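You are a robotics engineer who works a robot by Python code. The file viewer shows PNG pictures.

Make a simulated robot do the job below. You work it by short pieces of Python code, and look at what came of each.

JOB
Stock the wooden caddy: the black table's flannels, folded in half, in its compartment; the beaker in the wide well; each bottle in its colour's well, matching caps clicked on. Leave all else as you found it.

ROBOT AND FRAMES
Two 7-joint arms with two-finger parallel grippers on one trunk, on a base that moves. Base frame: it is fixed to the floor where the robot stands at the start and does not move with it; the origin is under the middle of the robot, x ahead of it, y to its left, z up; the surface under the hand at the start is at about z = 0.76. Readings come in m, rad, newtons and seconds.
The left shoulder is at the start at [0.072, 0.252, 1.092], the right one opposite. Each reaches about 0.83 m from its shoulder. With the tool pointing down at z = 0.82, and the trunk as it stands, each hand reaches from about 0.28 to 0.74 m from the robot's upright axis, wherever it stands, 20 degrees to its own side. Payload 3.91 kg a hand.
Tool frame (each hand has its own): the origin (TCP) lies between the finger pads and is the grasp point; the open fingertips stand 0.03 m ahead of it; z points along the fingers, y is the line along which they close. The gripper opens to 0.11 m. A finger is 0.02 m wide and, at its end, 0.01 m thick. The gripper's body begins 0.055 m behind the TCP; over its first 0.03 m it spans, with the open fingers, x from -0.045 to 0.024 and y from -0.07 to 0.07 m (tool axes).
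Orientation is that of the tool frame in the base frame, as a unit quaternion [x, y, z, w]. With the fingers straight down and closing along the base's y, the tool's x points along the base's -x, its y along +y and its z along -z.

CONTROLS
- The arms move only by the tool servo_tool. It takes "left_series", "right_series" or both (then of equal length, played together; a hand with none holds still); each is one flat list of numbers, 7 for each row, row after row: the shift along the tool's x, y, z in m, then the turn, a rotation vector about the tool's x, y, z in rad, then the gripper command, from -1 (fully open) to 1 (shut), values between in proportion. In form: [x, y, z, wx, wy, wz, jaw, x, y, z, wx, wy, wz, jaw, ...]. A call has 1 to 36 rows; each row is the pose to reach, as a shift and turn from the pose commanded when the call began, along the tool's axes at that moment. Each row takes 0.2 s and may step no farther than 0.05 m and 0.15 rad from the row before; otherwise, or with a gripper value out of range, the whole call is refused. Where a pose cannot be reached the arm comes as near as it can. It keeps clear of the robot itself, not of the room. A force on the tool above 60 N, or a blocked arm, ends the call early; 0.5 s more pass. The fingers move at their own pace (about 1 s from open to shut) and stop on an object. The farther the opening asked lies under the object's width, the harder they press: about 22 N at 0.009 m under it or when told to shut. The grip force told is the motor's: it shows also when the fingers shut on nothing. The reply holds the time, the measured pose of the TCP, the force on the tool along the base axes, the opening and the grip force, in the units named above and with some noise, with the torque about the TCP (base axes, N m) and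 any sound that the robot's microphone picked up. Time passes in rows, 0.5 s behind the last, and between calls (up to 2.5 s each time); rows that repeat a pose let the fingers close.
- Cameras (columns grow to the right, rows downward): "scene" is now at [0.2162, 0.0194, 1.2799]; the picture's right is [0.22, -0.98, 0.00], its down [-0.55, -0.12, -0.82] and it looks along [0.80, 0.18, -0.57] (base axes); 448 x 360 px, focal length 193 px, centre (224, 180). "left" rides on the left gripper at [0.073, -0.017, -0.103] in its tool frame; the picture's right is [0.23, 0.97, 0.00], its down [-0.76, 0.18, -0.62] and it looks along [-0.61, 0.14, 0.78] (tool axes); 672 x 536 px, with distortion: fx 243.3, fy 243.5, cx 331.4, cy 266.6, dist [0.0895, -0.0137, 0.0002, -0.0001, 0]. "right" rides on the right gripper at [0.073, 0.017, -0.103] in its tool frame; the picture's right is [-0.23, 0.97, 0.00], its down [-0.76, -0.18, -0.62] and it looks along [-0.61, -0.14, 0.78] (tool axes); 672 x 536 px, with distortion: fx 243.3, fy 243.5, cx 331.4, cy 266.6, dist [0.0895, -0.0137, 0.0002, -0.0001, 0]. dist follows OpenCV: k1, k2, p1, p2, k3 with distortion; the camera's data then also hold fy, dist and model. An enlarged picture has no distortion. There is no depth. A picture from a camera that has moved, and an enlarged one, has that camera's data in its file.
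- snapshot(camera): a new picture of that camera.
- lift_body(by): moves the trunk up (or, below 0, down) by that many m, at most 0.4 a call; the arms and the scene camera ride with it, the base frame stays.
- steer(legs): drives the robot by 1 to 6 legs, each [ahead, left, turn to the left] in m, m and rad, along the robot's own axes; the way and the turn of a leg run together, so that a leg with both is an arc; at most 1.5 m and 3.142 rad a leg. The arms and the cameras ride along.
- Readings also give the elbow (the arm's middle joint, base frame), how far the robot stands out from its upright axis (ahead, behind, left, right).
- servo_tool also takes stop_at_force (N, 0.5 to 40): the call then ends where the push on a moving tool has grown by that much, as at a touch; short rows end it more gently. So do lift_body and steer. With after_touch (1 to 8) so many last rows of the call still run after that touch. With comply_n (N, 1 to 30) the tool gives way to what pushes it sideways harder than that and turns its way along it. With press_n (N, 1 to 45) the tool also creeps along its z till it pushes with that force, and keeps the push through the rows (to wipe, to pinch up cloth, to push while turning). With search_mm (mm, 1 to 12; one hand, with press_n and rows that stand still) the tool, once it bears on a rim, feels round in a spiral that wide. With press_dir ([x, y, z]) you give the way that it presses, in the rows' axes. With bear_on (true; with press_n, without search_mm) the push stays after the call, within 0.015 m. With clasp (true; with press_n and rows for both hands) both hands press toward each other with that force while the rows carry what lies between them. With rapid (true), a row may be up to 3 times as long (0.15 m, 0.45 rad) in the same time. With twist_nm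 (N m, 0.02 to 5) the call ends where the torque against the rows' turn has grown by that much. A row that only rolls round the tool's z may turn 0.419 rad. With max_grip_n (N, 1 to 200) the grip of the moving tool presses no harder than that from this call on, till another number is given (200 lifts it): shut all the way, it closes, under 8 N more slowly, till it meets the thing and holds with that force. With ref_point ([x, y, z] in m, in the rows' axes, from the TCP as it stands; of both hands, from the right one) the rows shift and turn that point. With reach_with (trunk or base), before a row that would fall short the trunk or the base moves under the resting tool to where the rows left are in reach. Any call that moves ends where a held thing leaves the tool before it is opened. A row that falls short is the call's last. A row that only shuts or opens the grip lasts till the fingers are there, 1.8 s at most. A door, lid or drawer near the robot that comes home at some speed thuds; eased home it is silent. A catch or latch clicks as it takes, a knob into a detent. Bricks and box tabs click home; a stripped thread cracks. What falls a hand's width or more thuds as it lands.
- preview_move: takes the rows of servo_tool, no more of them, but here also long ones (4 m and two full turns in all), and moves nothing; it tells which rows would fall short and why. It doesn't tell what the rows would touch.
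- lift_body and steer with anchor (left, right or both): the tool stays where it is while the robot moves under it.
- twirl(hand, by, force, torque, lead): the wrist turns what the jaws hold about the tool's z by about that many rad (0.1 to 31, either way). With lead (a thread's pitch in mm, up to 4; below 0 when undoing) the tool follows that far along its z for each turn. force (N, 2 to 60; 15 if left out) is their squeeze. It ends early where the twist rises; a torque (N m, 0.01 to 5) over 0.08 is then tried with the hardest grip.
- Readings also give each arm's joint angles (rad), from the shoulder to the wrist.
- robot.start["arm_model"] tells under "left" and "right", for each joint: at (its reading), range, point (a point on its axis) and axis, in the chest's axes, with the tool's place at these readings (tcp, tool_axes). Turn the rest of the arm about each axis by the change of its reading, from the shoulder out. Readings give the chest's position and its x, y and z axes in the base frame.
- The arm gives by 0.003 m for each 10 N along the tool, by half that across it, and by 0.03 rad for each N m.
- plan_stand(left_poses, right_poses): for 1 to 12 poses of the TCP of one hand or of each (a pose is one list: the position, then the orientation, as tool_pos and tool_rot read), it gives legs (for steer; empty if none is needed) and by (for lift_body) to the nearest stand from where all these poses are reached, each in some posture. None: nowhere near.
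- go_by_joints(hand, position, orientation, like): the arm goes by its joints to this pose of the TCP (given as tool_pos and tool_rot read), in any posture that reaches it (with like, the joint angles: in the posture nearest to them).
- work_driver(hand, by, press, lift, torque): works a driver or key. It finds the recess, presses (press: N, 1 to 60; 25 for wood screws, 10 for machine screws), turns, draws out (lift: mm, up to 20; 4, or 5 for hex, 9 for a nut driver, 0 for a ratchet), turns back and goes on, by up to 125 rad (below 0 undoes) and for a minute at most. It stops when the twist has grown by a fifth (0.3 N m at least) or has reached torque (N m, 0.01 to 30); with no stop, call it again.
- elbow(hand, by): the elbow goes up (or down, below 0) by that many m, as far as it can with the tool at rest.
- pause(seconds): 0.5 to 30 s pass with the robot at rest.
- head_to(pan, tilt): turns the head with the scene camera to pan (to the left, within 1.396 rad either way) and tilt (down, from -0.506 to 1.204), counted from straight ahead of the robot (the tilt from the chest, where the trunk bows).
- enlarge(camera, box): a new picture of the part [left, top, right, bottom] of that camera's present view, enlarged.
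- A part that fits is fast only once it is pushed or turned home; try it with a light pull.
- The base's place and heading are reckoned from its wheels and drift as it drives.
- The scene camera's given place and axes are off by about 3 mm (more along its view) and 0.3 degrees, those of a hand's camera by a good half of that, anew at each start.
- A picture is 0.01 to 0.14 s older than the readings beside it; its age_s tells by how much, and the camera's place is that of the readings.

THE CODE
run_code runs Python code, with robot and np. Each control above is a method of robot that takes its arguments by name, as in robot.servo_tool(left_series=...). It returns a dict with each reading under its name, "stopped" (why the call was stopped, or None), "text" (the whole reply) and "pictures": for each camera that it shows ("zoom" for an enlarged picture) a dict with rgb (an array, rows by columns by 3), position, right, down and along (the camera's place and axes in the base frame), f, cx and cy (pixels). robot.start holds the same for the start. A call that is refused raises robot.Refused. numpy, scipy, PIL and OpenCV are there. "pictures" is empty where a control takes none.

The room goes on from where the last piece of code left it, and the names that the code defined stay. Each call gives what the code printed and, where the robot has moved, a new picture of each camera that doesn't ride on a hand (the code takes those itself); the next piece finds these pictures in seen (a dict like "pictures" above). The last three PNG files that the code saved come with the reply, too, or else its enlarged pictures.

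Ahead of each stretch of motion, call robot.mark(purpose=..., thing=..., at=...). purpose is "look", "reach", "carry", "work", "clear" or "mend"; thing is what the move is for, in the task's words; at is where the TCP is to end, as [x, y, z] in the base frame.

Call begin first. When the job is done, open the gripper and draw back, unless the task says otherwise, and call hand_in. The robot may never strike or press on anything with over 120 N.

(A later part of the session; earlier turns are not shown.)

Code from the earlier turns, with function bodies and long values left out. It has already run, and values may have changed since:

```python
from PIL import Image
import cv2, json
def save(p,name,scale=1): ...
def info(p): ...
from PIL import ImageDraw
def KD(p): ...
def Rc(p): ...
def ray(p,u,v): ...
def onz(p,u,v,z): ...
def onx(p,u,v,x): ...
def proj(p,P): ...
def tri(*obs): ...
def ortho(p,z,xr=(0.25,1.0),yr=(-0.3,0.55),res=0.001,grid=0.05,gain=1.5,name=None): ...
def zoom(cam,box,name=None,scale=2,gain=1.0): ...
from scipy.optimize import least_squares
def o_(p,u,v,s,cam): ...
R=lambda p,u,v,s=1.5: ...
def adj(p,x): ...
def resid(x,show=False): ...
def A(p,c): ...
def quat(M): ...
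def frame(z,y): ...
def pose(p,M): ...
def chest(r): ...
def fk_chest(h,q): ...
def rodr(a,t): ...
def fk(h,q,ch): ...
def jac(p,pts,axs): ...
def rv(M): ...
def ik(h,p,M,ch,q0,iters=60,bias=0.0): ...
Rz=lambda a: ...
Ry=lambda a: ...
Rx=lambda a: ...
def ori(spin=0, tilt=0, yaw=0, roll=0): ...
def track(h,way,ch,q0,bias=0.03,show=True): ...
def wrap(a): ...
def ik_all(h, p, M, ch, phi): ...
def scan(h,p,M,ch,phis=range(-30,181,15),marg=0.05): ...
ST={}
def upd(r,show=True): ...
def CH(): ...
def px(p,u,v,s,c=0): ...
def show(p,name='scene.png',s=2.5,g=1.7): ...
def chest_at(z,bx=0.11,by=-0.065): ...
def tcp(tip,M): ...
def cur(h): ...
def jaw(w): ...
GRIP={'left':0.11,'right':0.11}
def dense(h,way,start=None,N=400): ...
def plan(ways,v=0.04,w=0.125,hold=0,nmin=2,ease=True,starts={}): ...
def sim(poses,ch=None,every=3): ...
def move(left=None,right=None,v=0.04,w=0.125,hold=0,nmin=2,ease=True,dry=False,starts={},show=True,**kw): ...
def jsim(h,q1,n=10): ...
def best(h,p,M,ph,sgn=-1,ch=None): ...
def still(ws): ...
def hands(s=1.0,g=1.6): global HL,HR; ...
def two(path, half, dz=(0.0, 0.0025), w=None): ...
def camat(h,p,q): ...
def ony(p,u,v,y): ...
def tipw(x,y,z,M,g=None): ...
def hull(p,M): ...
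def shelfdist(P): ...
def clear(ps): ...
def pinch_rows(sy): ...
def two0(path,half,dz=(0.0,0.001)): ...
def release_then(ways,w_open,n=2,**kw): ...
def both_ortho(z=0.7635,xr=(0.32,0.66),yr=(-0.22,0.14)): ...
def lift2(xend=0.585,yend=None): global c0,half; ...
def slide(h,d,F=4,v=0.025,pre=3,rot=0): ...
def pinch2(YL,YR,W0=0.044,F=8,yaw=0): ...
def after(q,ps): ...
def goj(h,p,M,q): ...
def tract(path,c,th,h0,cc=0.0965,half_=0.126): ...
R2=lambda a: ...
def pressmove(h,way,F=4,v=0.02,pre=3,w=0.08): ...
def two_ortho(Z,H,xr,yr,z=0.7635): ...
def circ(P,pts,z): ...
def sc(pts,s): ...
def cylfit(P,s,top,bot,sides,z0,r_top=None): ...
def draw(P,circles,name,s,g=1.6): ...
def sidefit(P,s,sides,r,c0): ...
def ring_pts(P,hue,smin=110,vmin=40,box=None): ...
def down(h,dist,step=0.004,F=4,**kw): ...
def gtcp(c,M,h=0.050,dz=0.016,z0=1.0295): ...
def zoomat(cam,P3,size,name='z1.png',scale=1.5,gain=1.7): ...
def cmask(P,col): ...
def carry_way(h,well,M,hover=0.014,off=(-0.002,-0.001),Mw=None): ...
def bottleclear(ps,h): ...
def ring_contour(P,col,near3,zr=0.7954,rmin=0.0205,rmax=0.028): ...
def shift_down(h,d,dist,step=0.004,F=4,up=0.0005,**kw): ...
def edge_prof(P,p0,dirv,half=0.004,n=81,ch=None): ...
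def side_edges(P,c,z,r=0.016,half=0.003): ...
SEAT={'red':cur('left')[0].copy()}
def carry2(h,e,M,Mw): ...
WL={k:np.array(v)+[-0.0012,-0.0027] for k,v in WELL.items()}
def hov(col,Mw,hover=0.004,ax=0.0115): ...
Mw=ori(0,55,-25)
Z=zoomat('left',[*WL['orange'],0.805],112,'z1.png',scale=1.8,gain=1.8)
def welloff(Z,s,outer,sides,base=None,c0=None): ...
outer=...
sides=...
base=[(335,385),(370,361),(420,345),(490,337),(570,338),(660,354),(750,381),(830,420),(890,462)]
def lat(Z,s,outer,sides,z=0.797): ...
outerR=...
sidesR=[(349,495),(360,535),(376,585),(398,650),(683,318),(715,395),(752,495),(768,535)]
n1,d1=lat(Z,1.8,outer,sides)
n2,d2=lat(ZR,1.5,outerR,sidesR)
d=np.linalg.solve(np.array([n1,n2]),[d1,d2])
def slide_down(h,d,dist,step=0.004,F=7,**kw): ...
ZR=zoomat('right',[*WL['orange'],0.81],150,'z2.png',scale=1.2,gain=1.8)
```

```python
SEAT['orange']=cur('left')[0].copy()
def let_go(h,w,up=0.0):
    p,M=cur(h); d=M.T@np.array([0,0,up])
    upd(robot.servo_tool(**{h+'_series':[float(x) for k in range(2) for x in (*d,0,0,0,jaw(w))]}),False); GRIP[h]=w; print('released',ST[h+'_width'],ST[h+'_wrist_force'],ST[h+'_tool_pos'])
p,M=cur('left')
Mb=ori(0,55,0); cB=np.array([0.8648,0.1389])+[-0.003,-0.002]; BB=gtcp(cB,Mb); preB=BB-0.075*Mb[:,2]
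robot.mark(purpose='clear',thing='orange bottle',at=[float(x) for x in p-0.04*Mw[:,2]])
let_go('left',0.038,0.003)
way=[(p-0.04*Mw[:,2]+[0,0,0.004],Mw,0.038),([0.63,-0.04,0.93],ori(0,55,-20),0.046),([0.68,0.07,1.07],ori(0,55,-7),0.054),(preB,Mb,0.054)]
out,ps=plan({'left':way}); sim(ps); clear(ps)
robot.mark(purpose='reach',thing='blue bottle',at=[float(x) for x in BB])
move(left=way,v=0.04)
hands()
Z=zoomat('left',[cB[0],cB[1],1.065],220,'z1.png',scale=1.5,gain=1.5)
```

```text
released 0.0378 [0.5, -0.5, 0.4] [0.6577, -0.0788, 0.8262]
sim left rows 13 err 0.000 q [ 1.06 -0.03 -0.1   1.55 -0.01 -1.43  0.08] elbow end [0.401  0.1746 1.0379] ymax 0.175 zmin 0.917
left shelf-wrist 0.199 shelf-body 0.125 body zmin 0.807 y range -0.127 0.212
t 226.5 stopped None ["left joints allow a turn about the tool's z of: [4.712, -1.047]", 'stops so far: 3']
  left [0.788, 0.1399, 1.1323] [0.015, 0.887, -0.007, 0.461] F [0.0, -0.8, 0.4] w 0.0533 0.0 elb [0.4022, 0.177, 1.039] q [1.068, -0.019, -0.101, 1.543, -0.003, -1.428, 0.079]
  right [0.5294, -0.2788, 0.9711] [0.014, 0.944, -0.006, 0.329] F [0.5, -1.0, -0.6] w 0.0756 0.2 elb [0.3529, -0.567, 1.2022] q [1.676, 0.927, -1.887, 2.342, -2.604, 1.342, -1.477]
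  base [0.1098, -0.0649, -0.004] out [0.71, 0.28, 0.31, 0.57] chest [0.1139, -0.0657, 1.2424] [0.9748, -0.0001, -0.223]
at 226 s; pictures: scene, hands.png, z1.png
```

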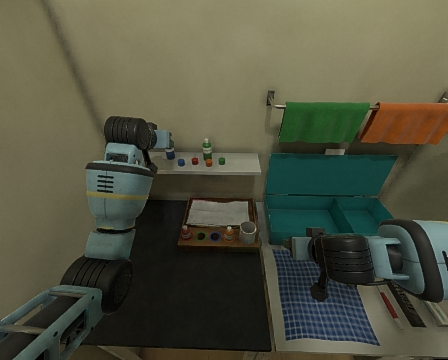

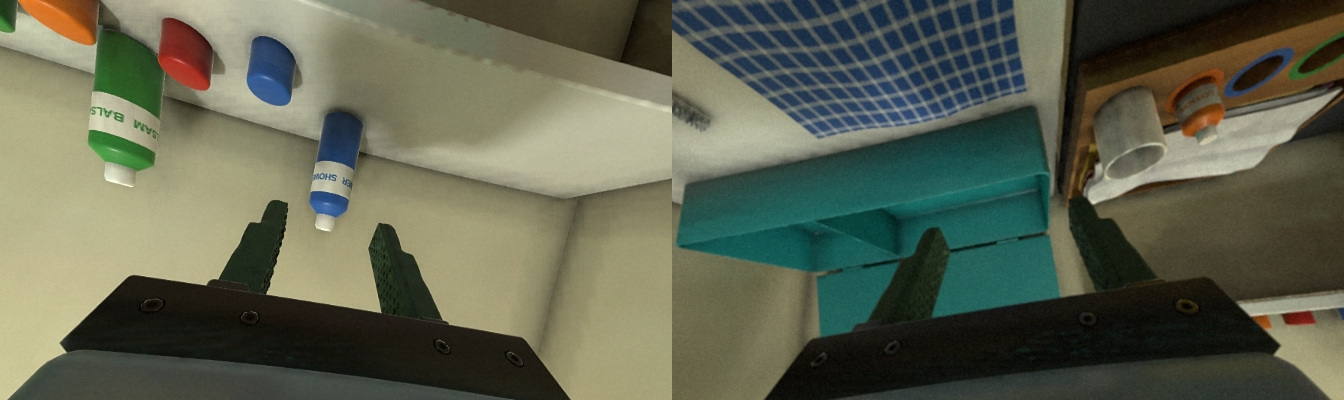

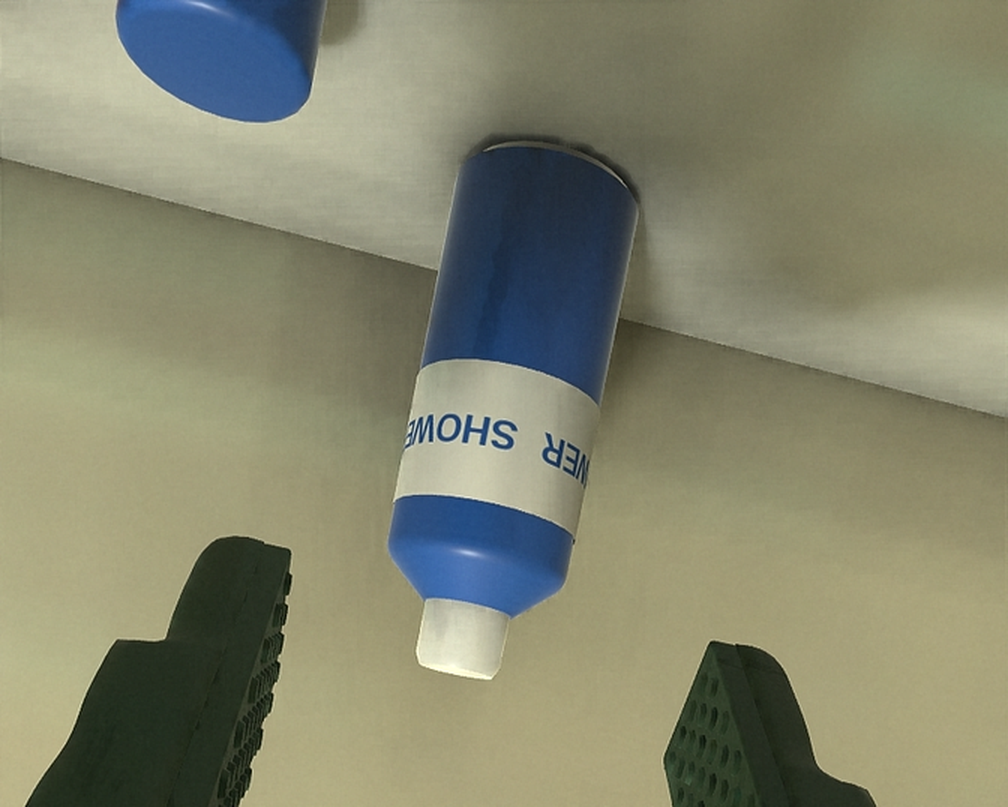

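```python
s=1.5
sides=[(457,180),(438,268),(423,360),(405,450),(390,530),(638,215),(619,318),(601,402),(570,560)]
c,res=sidefit(Z,s,sides,0.016,cB); print(c,res,cB)
assert np.linalg.norm(c-cB)<0.005
cB=np.array([0.5*(c[0]+cB[0]),c[1]]); BB=gtcp(cB,Mb)
move(left=[(BB,Mb,0.05)],v=0.025,show=False)
upd(robot.servo_tool(left_series=still([0.03,0,0])),False); GRIP['left']=0.0
print(ST['left_width'],ST['left_tool_pos'],ST['left_wrist_force'])
assert 0.029<ST['left_width']<0.033
Mw=ori(0,55,-15); eB=hov('blue',Mw,0.007,0.0125)+[-0.0005,0.0004,0]
way=carry2('left',eB,Mb,Mw); out,ps=plan({'left':way},v=0.035); sim(ps); clear(ps); print(bottleclear(ps,'left'))
robot.mark(purpose='carry',thing='blue bottle',at=[float(x) for x in eB-[0,0,0.0345]])
move(left=way,v=0.035,hold=1)
hands()
Z=zoomat('left',[*WL['blue'],0.805],112,'z1.png',scale=1.8,gain=1.8)
ZR=zoomat('right',[*WL['blue'],0.81],112,'z2.png',scale=1.5,gain=1.8)
```

```text
[0.8625 0.1382] [-0.43  0.11 -0.14  0.17  0.28  0.21  0.26 -0.12 -0.37] [0.8618 0.1369]
0.0307 [0.8489, 0.1384, 1.0882] [0.1, -0.6, 0.2]
sim left rows 15 err 0.000 q [ 0.44 -0.1  -0.41  1.6  -0.14 -0.88  0.15] elbow end [0.2307 0.1411 0.9214] ymax 0.174 zmin 0.921
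left shelf-wrist 0.145 shelf-body 0.073 body zmin 0.835 y range -0.089 0.211
0.02299160712697046
t 232.4 stopped None ["left joints allow a turn about the tool's z of: [5.411, 0.0]", 'stops so far: 3']
  left [0.6579, -0.0277, 0.8636] [0.13, 0.878, -0.07, 0.456] F [0.2, -0.7, -0.2] w 0.0307 21.1 elb [0.2311, 0.1409, 0.9213] q [0.44, -0.099, -0.405, 1.599, -0.127, -0.883, 0.15]
  right [0.5294, -0.2788, 0.9712] [0.014, 0.944, -0.006, 0.329] F [0.4, -0.9, -0.5] w 0.0756 0.0 elb [0.3529, -0.567, 1.2022] q [1.677, 0.927, -1.887, 2.342, -2.604, 1.342, -1.477]
  base [0.1098, -0.0649, -0.004] out [0.58, 0.28, 0.31, 0.57] chest [0.1139, -0.0657, 1.2424] [0.9748, -0.0001, -0.2229]
at 232 s; pictures: scene, hands.png, z1.png, z2.png
```

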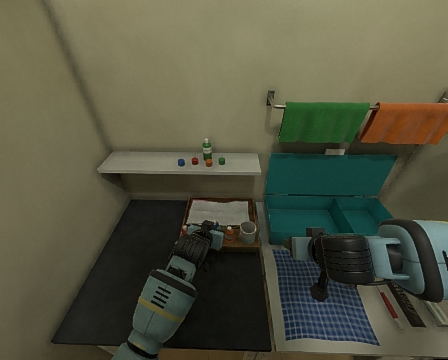

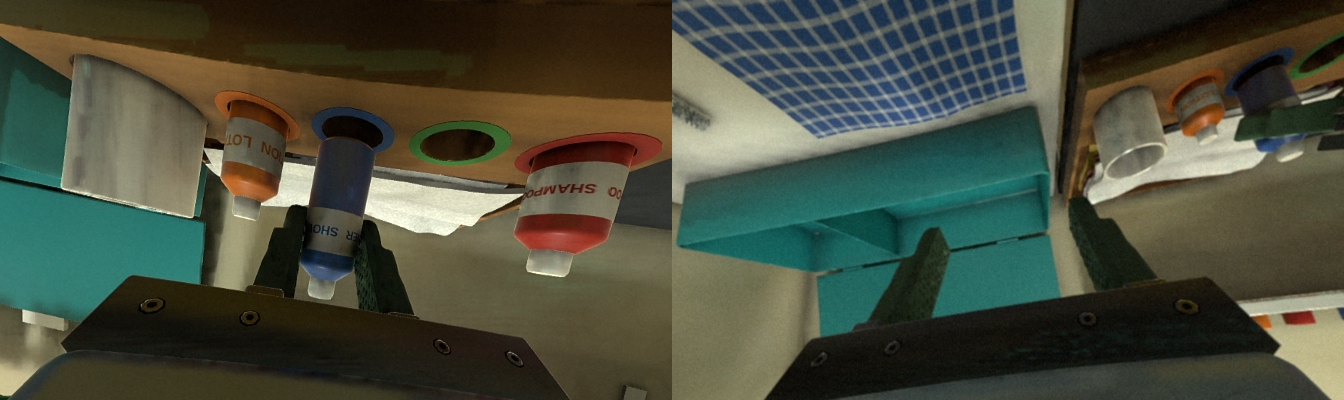

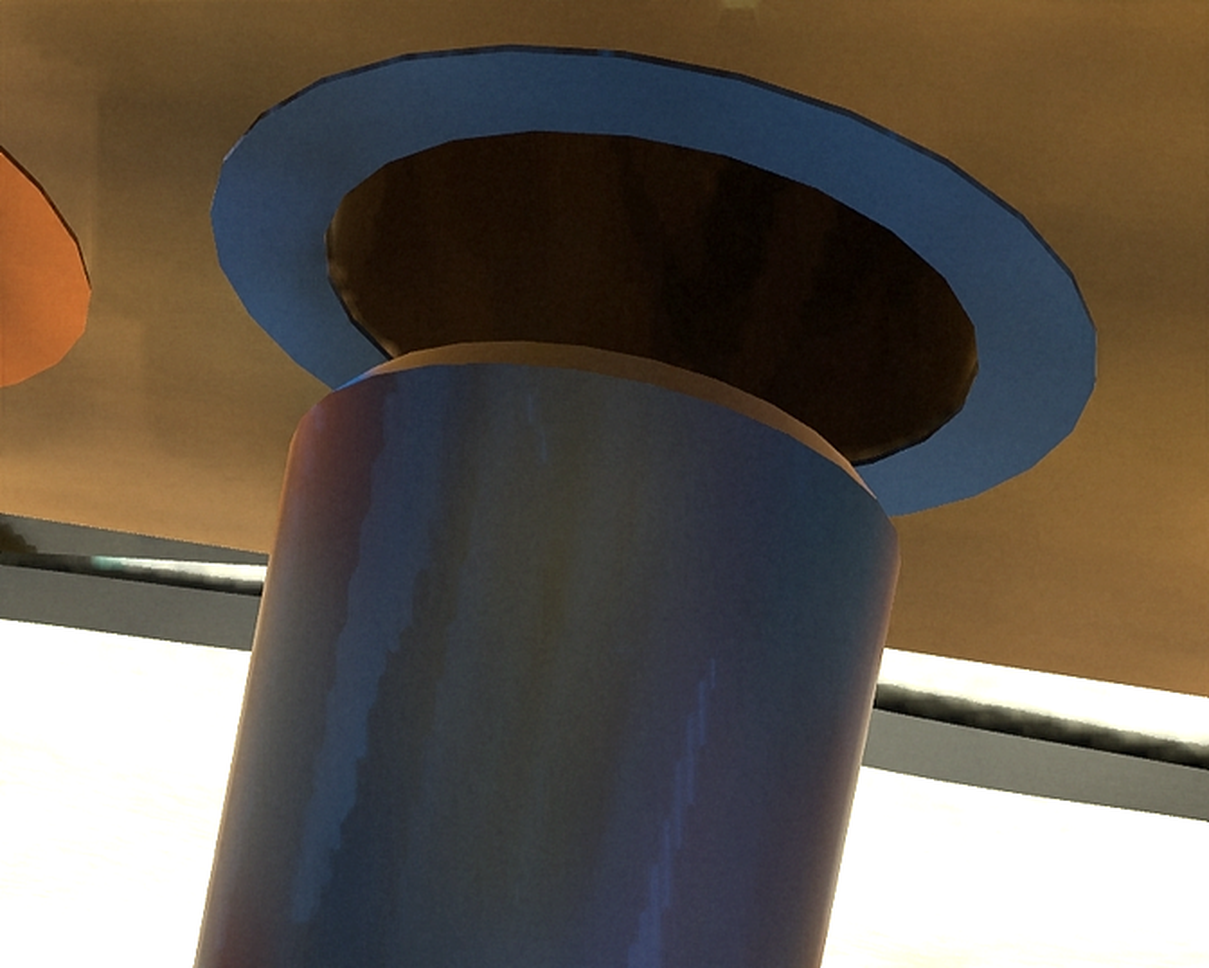

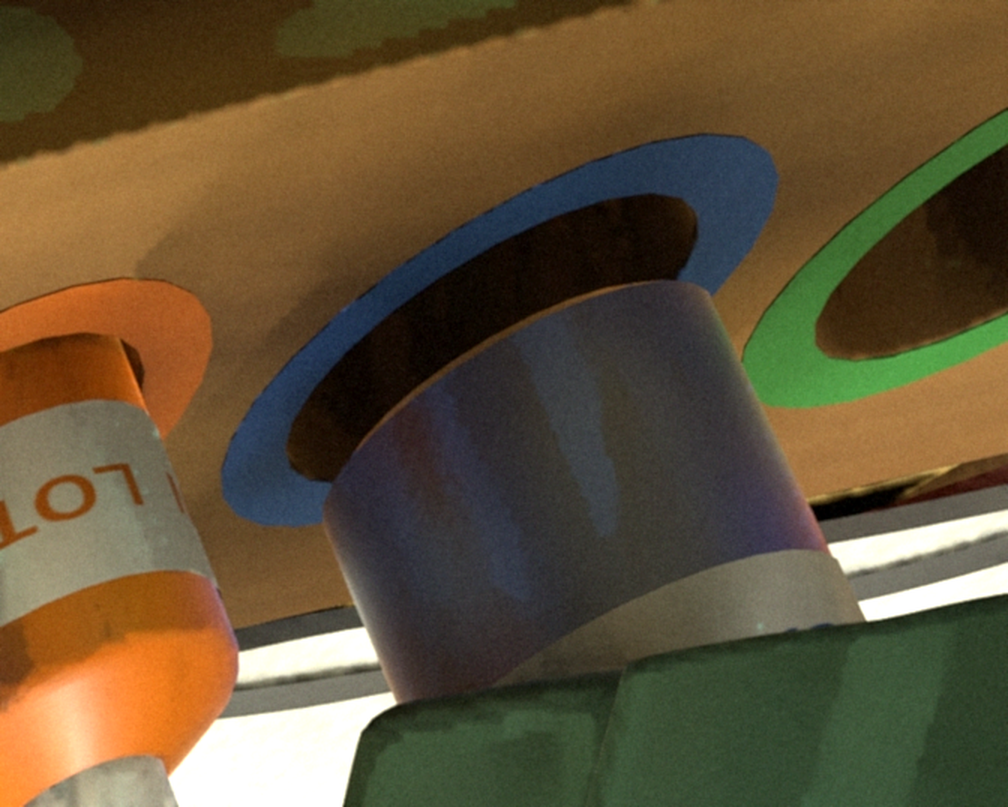

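```python
outer=[(210,215),(222,160),(260,116),(324,79),(410,56),(513,47),(623,53),(740,78),(852,116),(947,165),(1022,220),(1072,276),(1096,330),(1097,384),(1076,428),(1033,466),(972,497),(905,515),(325,386),(285,357),(245,312),(217,262)]
sides=[(291,450),(278,515),(268,556),(251,652),(225,800),(197,955),(899,575),(886,648),(875,705),(862,768),(843,870),(825,955)]
outerR=[(221,485),(233,437),(283,372),(350,306),(430,246),(510,198),(590,162),(660,141),(715,134),(757,144),(778,180),(770,215),(742,258),(717,290),(232,511),(265,525),(315,524)]
sidesR=[(327,530),(355,602),(397,700),(715,305),(742,362),(762,403),(808,503),(828,547)]
n1,d1=lat(Z,1.8,outer,sides); n2,d2=lat(ZR,1.5,outerR,sidesR)
d=np.linalg.solve(np.array([n1,n2]),[d1,d2]); print(n1,d1,n2,d2,d)
if np.linalg.norm(d)<0.003:
    slide_down('left',d,0.039)
    hands()
```

```text
z 0.7973 [ 0.6703 -0.0302  0.0231] [ 0.6693 -0.0309] [-0.08 -0.03  0.09  0.06 -0.01 -0.03 -0.05  0.02  0.03 -0.01  0.04 -0.03]
z 0.8001 [ 0.6735 -0.0288  0.0231] [ 0.6735 -0.0297] [-0.15  0.07  0.08  0.15  0.09  0.07 -0.11 -0.2 ]
[0.1786 0.9839] 0.0008661488788062665 [-0.6547  0.7559] 0.0006055618462184336 [0.0001 0.0009]
t 234.9 stopped None ["left joints allow a turn about the tool's z of: [5.411, 0.0]", 'stops so far: 3']
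  left [0.6583, -0.027, 0.8272] [0.13, 0.876, -0.069, 0.459] F [0.9, -0.2, 4.8] w 0.0307 21.6 elb [0.2272, 0.142, 0.9201] q [0.426, -0.098, -0.401, 1.492, -0.143, -0.759, 0.164]
  right [0.5292, -0.2789, 0.9715] [0.015, 0.944, -0.006, 0.329] F [0.4, -1.0, -0.2] w 0.0756 0.0 elb [0.3529, -0.567, 1.2022] q [1.676, 0.927, -1.887, 2.342, -2.604, 1.342, -1.477]
  base [0.1098, -0.0649, -0.004] out [0.58, 0.28, 0.31, 0.57] chest [0.1135, -0.0657, 1.2425] [0.975, -0.0001, -0.2221]
moved [ 0.0004  0.0007 -0.0364] [0.11, 0.0, 0.04]
at 235 s; pictures: scene, hands.png
```

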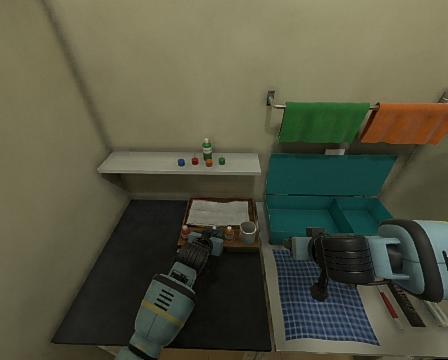

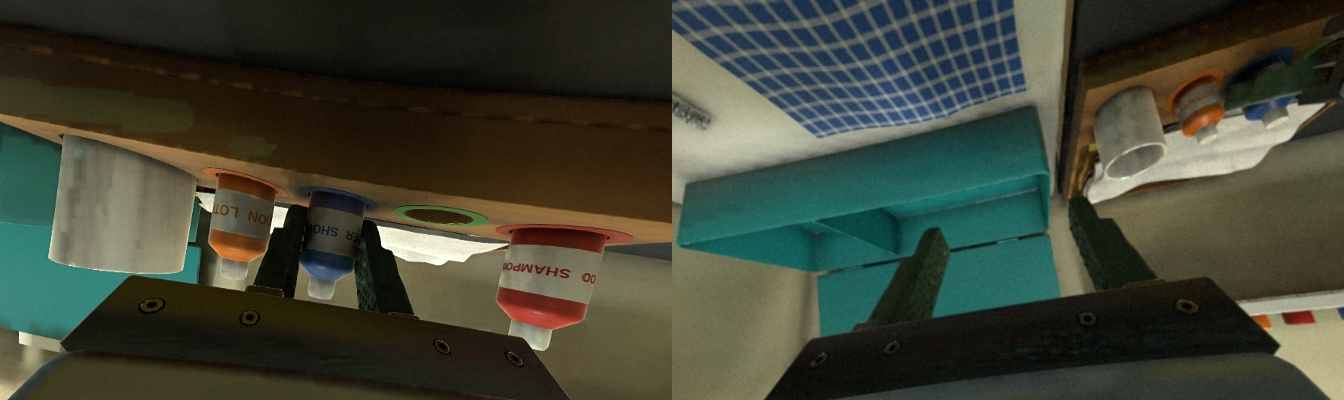

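```python
SEAT['blue']=cur('left')[0].copy()
p,M=cur('left')
Mg=ori(0,55,-8); cG=np.array([0.854,-0.002])+[-0.0025,-0.001]; BG=gtcp(cG,Mg); preG=BG-0.075*Mg[:,2]
way=[(p-0.04*Mw[:,2]+[0,0,0.004],Mw,0.038),([0.63,-0.015,0.93],ori(0,55,-13),0.046),([0.68,0.005,1.07],ori(0,55,-10),0.054),(preG,Mg,0.054)]
out,ps=plan({'left':way+[(BG,Mg)]}); sim(ps); clear(ps); t=robot.preview_move(**out)['text']; print(t)
assert 'every row' in t
robot.mark(purpose='clear',thing='blue bottle',at=[float(x) for x in p-0.04*Mw[:,2]])
let_go('left',0.038,0.003)
robot.mark(purpose='reach',thing='green bottle',at=[float(x) for x in BG])
move(left=way,v=0.04)
hands()
Z=zoomat('left',[cG[0],cG[1],1.065],220,'z1.png',scale=1.5,gain=1.5)
```

```text
sim left rows 14 err 0.000 q [ 1.18 -0.22 -0.18  1.1  -0.09 -1.12  0.12] elbow end [0.414  0.1076 1.0752] ymax 0.149 zmin 0.913
left shelf-wrist 0.132 shelf-body 0.063 body zmin 0.807 y range -0.084 0.093
every row is in reach
released 0.0378 [0.0, -0.5, 0.4] [0.658, -0.0269, 0.8284]
t 238.6 stopped None ["left joints allow a turn about the tool's z of: [4.712, -0.349]", 'stops so far: 3']
  left [0.7782, 0.0098, 1.1313] [0.077, 0.884, -0.039, 0.459] F [0.0, -0.6, 0.2] w 0.0536 0.0 elb [0.4, 0.1221, 1.0482] q [1.086, -0.173, -0.253, 1.475, -0.052, -1.398, 0.145]
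  right [0.5294, -0.2788, 0.971] [0.014, 0.945, -0.006, 0.328] F [0.5, -0.8, -0.3] w 0.0756 0.0 elb [0.3531, -0.5661, 1.2021] q [1.676, 0.927, -1.887, 2.34, -2.606, 1.342, -1.477]
  base [0.1098, -0.0649, -0.004] out [0.7, 0.28, 0.32, 0.57] chest [0.1137, -0.0658, 1.2427] [0.9751, -0.0001, -0.2218]
at 239 s; pictures: scene, hands.png, z1.png
```

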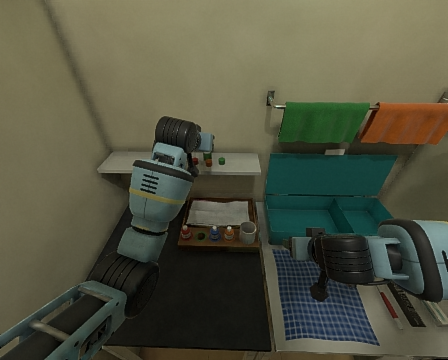

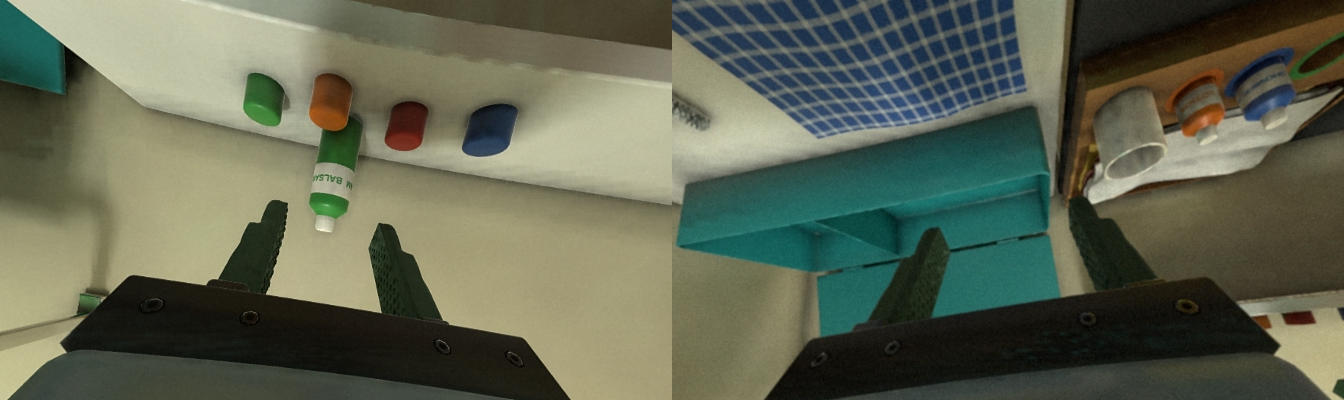

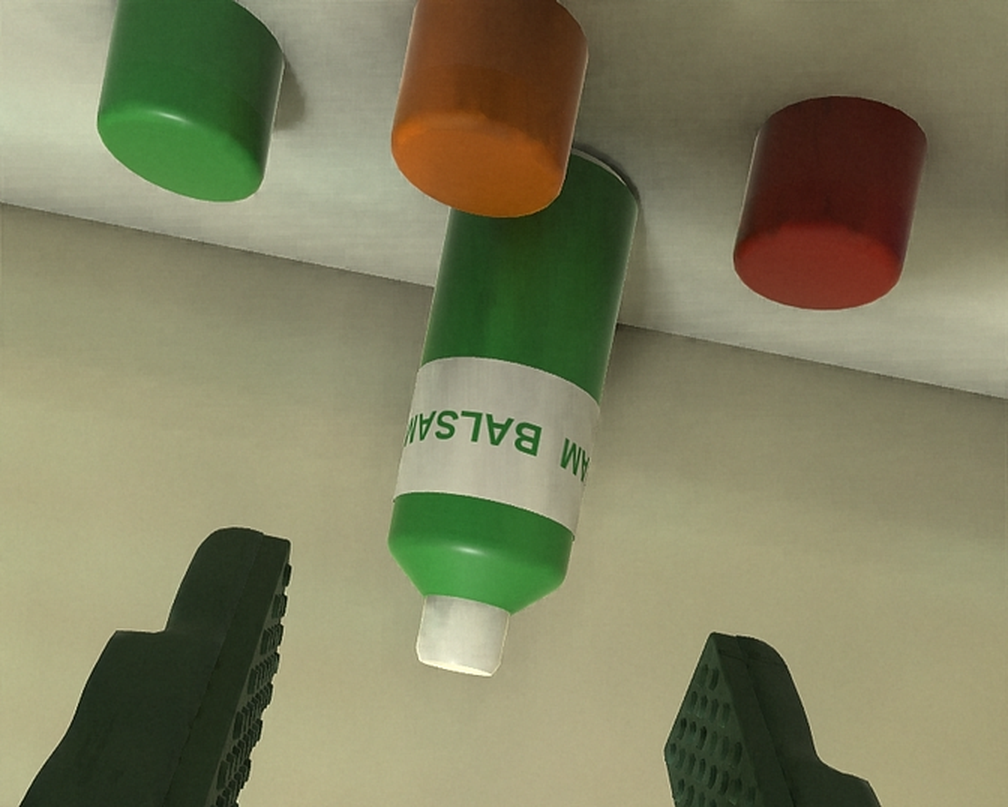

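```python
CAP0={'blue':(0.8169,0.0909),'red':(0.8259,0.0422),'orange':(0.8143,-0.0092),'green':(0.8261,-0.0559)}
ZC={k:zoomat('left',[v[0]-0.002,v[1]-0.001,1.038],112,None) for k,v in CAP0.items()}
s=1.5
sides=[(449,212),(435,287),(423,358),(405,445),(390,525),(637,215),(618,322),(601,400),(570,558)]
c,res=sidefit(Z,s,sides,0.016,cG); print(c,res,cG)
assert np.linalg.norm(c-cG)<0.005
cG=np.array([0.5*(c[0]+cG[0]),c[1]+0.16*0.5*(c[0]-cG[0])]); BG=gtcp(cG,Mg)
move(left=[(BG,Mg,0.05)],v=0.025,show=False)
upd(robot.servo_tool(left_series=still([0.03,0,0])),False); GRIP['left']=0.0
print(ST['left_width'],ST['left_tool_pos'],ST['left_wrist_force'])
assert 0.029<ST['left_width']<0.033
Mw=ori(0,55,-3); eG=hov('green',Mw,0.007,0.0125)+[-0.0003,0.0008,0]
p=cur('left')[0]
way=carry2('left',eG,Mg,Mw); way[0]=(p+[-0.001,0,0.030],Mg); way[1]=(p+[-0.05,0.002,0.042],Mg); way[2]=([0.712,way[2][0][1],1.10],way[2][1])
out,ps=plan({'left':way},v=0.03); sim(ps); clear(ps); print(bottleclear(ps,'left'),[np.round(x[0]-p,3) for x in ps['left'][:4]])
robot.mark(purpose='carry',thing='green bottle',at=[float(x) for x in eG-[0,0,0.0345]])
move(left=way,v=0.03,hold=1)
hands()
Z=zoomat('left',[*WL['green'],0.805],112,'z1.png',scale=1.8,gain=1.8)
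ZR=zoomat('right',[*WL['green'],0.81],112,'z2.png',scale=1.5,gain=1.8)
```

```text
[ 0.851 -0.002] [-0.18 -0.09 -0.22  0.18  0.29  0.13  0.31 -0.1  -0.35] [ 0.8515 -0.003 ]
0.0307 [0.8379, -0.0001, 1.0887] [0.1, -0.9, 0.3]
sim left rows 16 err 0.000 q [ 0.42 -0.06 -0.39  1.64 -0.3  -0.93  0.38] elbow end [0.224  0.1555 0.9182] ymax 0.156 zmin 0.918
left shelf-wrist 0.145 shelf-body 0.071 body zmin 0.835 y range -0.066 0.102
0.030484486775384515 [array([-0.   ,  0.   ,  0.014]), array([-0.011,  0.   ,  0.036]), array([-0.039,  0.001,  0.041]), array([-0.068,  0.003,  0.04 ])]
t 244.5 stopped None ["left joints allow a turn about the tool's z of: [5.411, -0.175]", 'stops so far: 3']
  left [0.659, 0.0246, 0.8634] [0.035, 0.888, -0.021, 0.459] F [0.2, -0.3, -0.2] w 0.0307 21.5 elb [0.2249, 0.156, 0.9181] q [0.419, -0.058, -0.391, 1.648, -0.297, -0.942, 0.382]
  right [0.5295, -0.2788, 0.9713] [0.014, 0.944, -0.006, 0.329] F [0.4, -0.9, -0.3] w 0.0756 0.1 elb [0.3532, -0.567, 1.2022] q [1.677, 0.927, -1.885, 2.344, -2.604, 1.344, -1.477]
  base [0.1098, -0.0649, -0.004] out [0.58, 0.28, 0.31, 0.57] chest [0.1141, -0.0656, 1.2423] [0.9747, -0.0001, -0.2234]
at 245 s; pictures: scene, hands.png, z1.png, z2.png
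```

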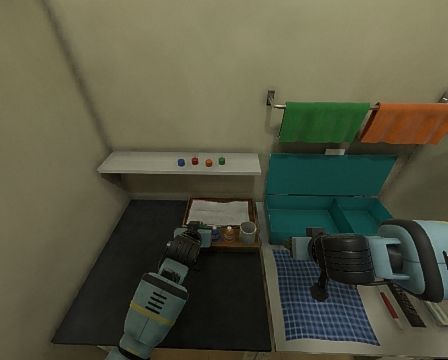

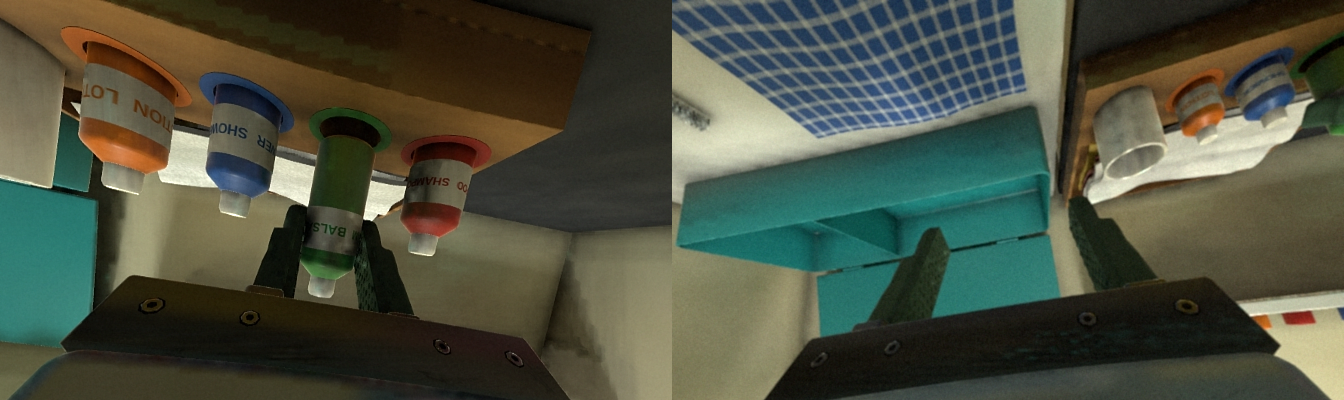

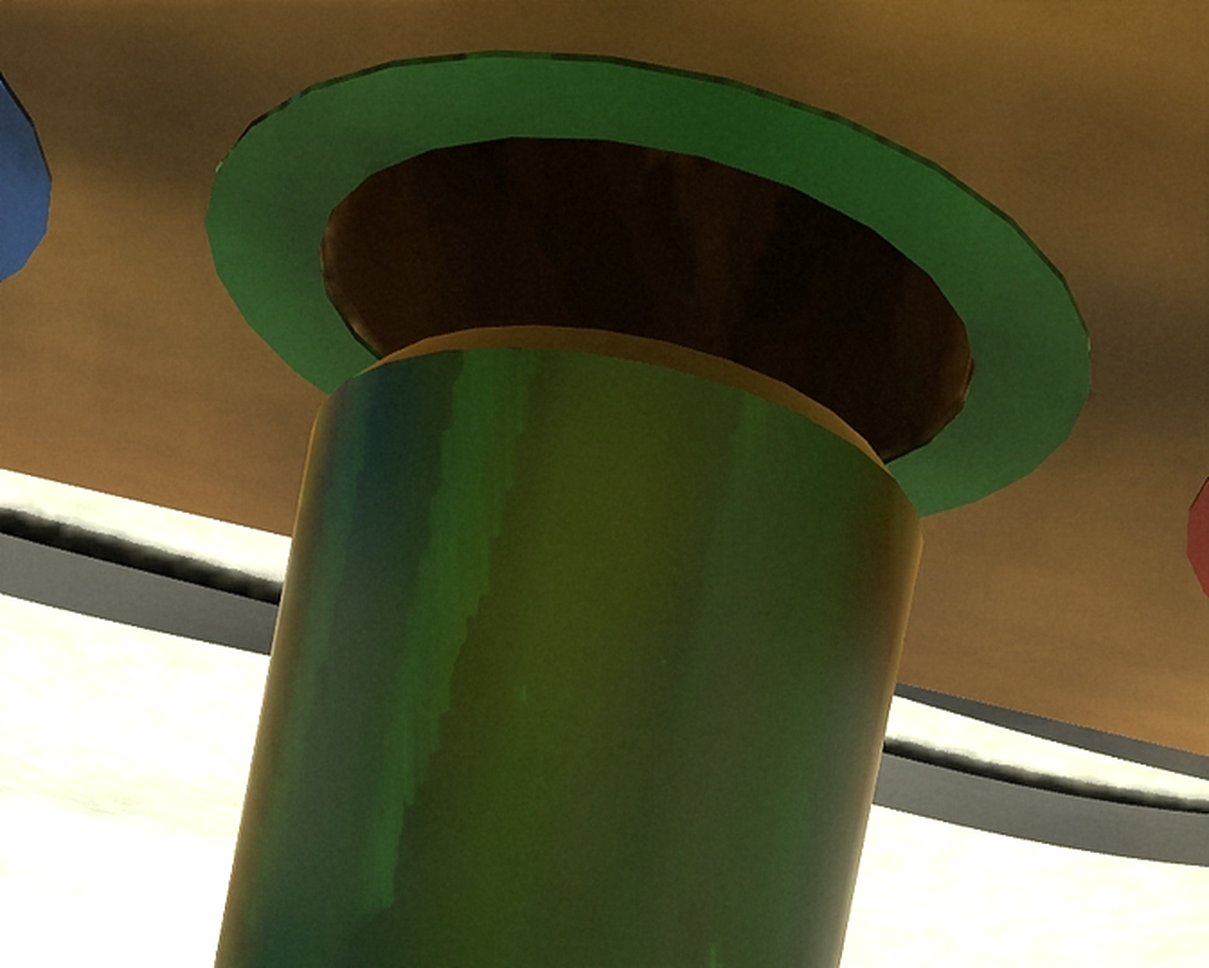

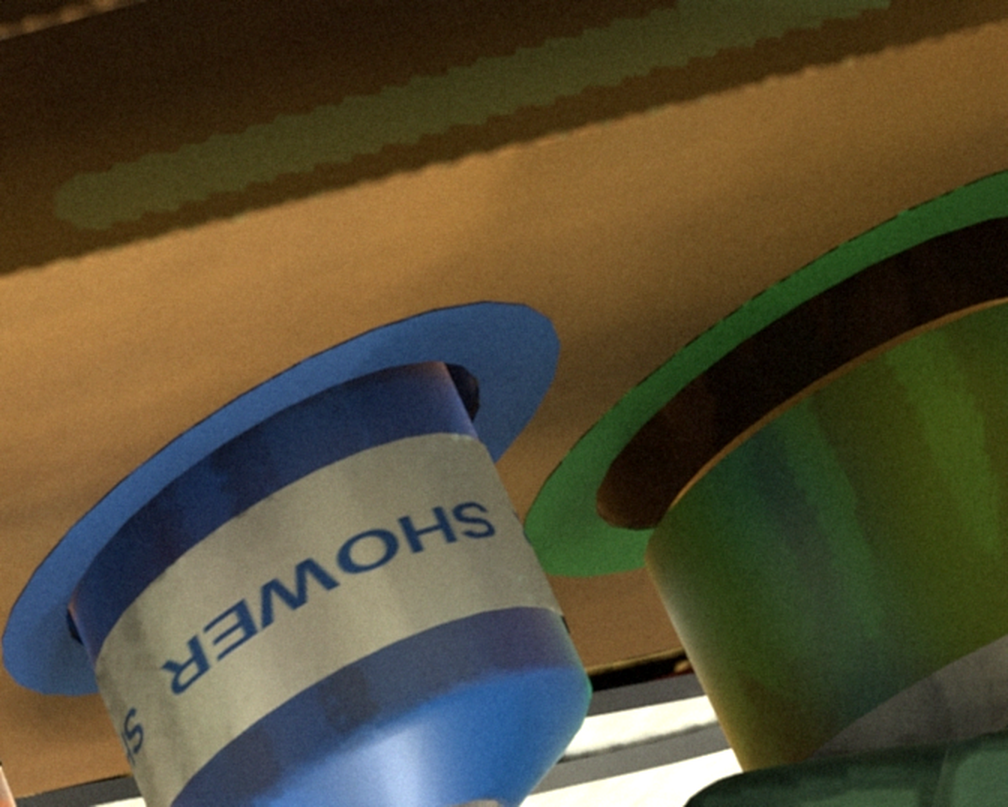

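```python
ZN={k:zoomat('left',[*WL[k],0.842],112,None) for k in('red','blue','orange')}
outer=[(205,221),(216,167),(250,122),(310,86),(393,63),(496,53),(607,59),(722,81),(837,118),(935,166),(1010,222),(1062,281),(1088,337),(1090,387),(1072,432),(1034,471),(975,501),(315,387),(283,363),(243,318),(213,268)]
sides=[(314,428),(291,538),(280,600),(270,657),(242,810),(217,955),(921,560),(895,685),(884,748),(874,806),(840,955)]
d=welloff(Z,1.8,outer,sides)-0.0011*Mw[:2,2]/np.linalg.norm(Mw[:2,2]); print(d)
if np.linalg.norm(d)<0.003:
    slide_down('left',d,0.039)
    hands()
```

```text
ring z 0.7976 [0.6721 0.0237 0.0231] bottle [0.6715 0.024 ] [-0.06  0.07  0.05  0.02  0.01 -0.08  0.04 -0.03  0.03  0.1  -0.14] shift needed [ 0.0006 -0.0003]
[-0.0005 -0.0002]
t 247.1 stopped None ["left joints allow a turn about the tool's z of: [5.411, -0.175]", 'stops so far: 3']
  left [0.6581, 0.0247, 0.8283] [0.036, 0.886, -0.02, 0.462] F [-1.2, -0.1, 6.1] w 0.0307 21.5 elb [0.2181, 0.155, 0.916] q [0.4, -0.061, -0.384, 1.55, -0.333, -0.826, 0.419]
  right [0.529, -0.2787, 0.9712] [0.015, 0.944, -0.006, 0.329] F [0.5, -0.8, -0.3] w 0.0756 0.1 elb [0.3532, -0.567, 1.2022] q [1.676, 0.927, -1.887, 2.342, -2.604, 1.342, -1.477]
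  base [0.1098, -0.0649, -0.004] out [0.58, 0.28, 0.31, 0.57] chest [0.1128, -0.0658, 1.2424] [0.975, -0.0001, -0.2221]
moved [-0.0009  0.0001 -0.0351] [0.11, 0.0, 0.07]
at 247 s; pictures: scene, hands.png
```

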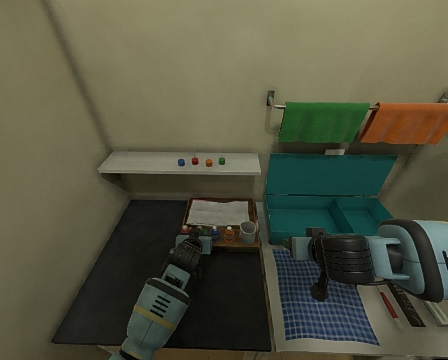

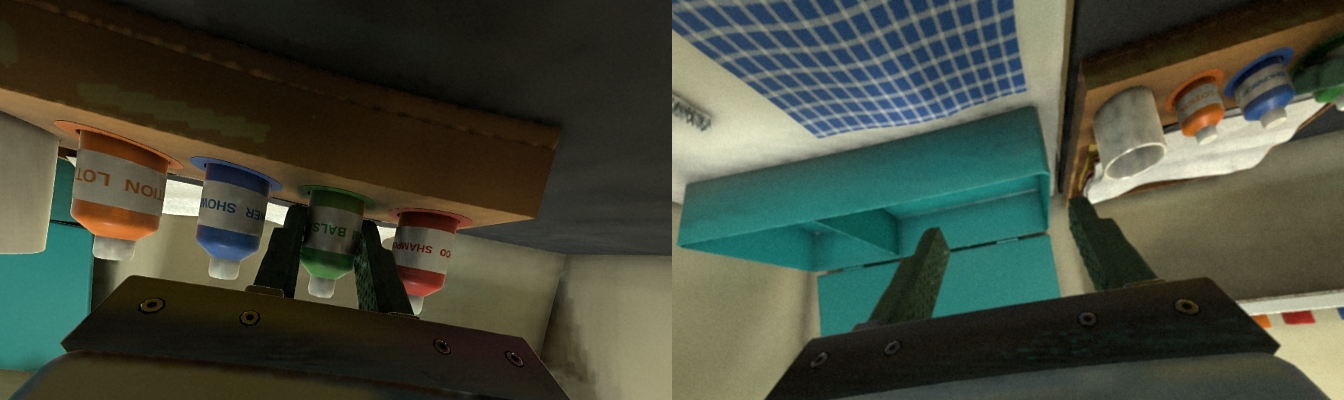

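```python
SEAT['green']=cur('left')[0].copy(); MwG=Mw.copy()
def sil(P,c,z0,h,r):
    t=np.linspace(0,2*np.pi,90); pts=np.vstack([np.c_[c[0]+r*np.cos(t),c[1]+r*np.sin(t),np.full(90,z)] for z in(z0,z0+h)])
    return cv2.convexHull(proj(P,pts).astype(np.float32))[:,0]
def colmask(P,col):
    im=cv2.GaussianBlur(P['rgb'],(3,3),0).astype(float); s=im.sum(2)+1e-6; r_,g_,b_=im[...,0]/s,im[...,1]/s,im[...,2]/s
    return {'red':(r_>0.47)&(g_<0.29),'orange':(r_>0.47)&(b_<0.2),'blue':(b_>0.38),'green':(g_>0.44)&(r_<0.33)}[col]
def sdist(poly,Q):
    a=poly; b=np.roll(poly,-1,0); e=b-a; L=np.linalg.norm(e,axis=1); k=L>1e-6; a=a[k]; e=e[k]/L[k,None]; n=np.c_[e[:,1],-e[:,0]]
    if ((a-poly.mean(0))*n).sum(1).mean()<0: n=-n
    return np.max(Q@n.T-(a*n).sum(1),axis=1)
def rcyl(P,c,z0,h,r,b=0.0012,axis=None):
    t=np.linspace(0,2*np.pi,90); ax=np.array([0,0,1.]) if axis is None else np.array([axis[0],axis[1],1.])
    pts=np.vstack([np.c_[rr*np.cos(t),rr*np.sin(t),-(ax[0]*rr*np.cos(t)+ax[1]*rr*np.sin(t))]+np.r_[c[0],c[1],z0]+hh*ax for rr,hh in((r,0),(r,h-b),(r-0.3*b,h-0.3*b),(r-b,h))])
    uv=proj(P,pts); return uv[ConvexHull(uv).vertices]
from scipy.spatial import ConvexHull
def contour(P,col,near):
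    m=colmask(P,col).astype(np.uint8); m=cv2.morphologyEx(m,cv2.MORPH_CLOSE,np.ones((5,5),np.uint8)); n,lab=cv2.connectedComponents(m); u,v=proj(P,np.array(near))[0]
    k=lab[int(v),int(u)]; cs,_=cv2.findContours((lab==k).astype(np.uint8),cv2.RETR_EXTERNAL,cv2.CHAIN_APPROX_NONE); return max(cs,key=len)[:,0].astype(float)
ims=[]
for k,v in CAP0.items():
    P=ZC[k]; Q=contour(P,k,[v[0]-0.002,v[1]-0.001,1.039])[::3]
    f=lambda x:sdist(rcyl(P,x[:2],1.0295,x[3],x[2]),Q)+0.5
    s_=least_squares(f,[v[0]-0.002,v[1]-0.001,0.012,0.018],x_scale=0.001,loss='soft_l1',diff_step=1e-5)
    print(k,'left',s_.x,'rms %.2f'%np.median(np.abs(s_.fun)),np.round(s_.x[:2]-v,4))
    im=Image.fromarray(np.clip(P['rgb']*1.4,0,255).astype(np.uint8)); d_=ImageDraw.Draw(im); d_.polygon([tuple(x) for x in rcyl(P,s_.x[:2],1.0295,s_.x[3],s_.x[2])],outline='white'); ims.append(np.array(im))
Image.fromarray(np.vstack([np.hstack(ims[:2]),np.hstack(ims[2:])])).save('z1.png')
Zs=zoomat('scene',[0.82,0.017,1.038],75,'z2.png',scale=2.0,gain=1.3); P=A(Zs,0)
for k,v in CAP0.items():
    Q=contour(P,k,[v[0],v[1],1.039])
    f=lambda x:sdist(rcyl(P,x[:2],1.0295,x[3],x[2]),Q)+0.5
    s_=least_squares(f,[v[0],v[1],0.012,0.018],x_scale=0.001,loss='soft_l1',diff_step=1e-5); print(k,'scene',np.round(s_.x,5),'rms %.2f'%np.median(np.abs(s_.fun)))
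```

```text
blue left [0.8174 0.0917 0.0111 0.02  ] rms 2.48 [0.0005 0.0008]
red left [0.8251 0.0424 0.0112 0.0199] rms 1.34 [-0.0008  0.0002]
orange left [ 0.8133 -0.0088  0.0116  0.0197] rms 1.36 [-0.001   0.0004]
green left [ 0.8235 -0.0554  0.011   0.0198] rms 1.78 [-0.0026  0.0005]
blue scene [0.8169 0.0911 0.0116 0.019 ] rms 0.30
red scene [0.8255 0.0422 0.0117 0.0189] rms 0.26
orange scene [ 0.8138 -0.009   0.0117  0.019 ] rms 0.25
green scene [ 0.825  -0.0558  0.0113  0.0193] rms 0.36
at 247 s; pictures: z1.png, z2.png
```

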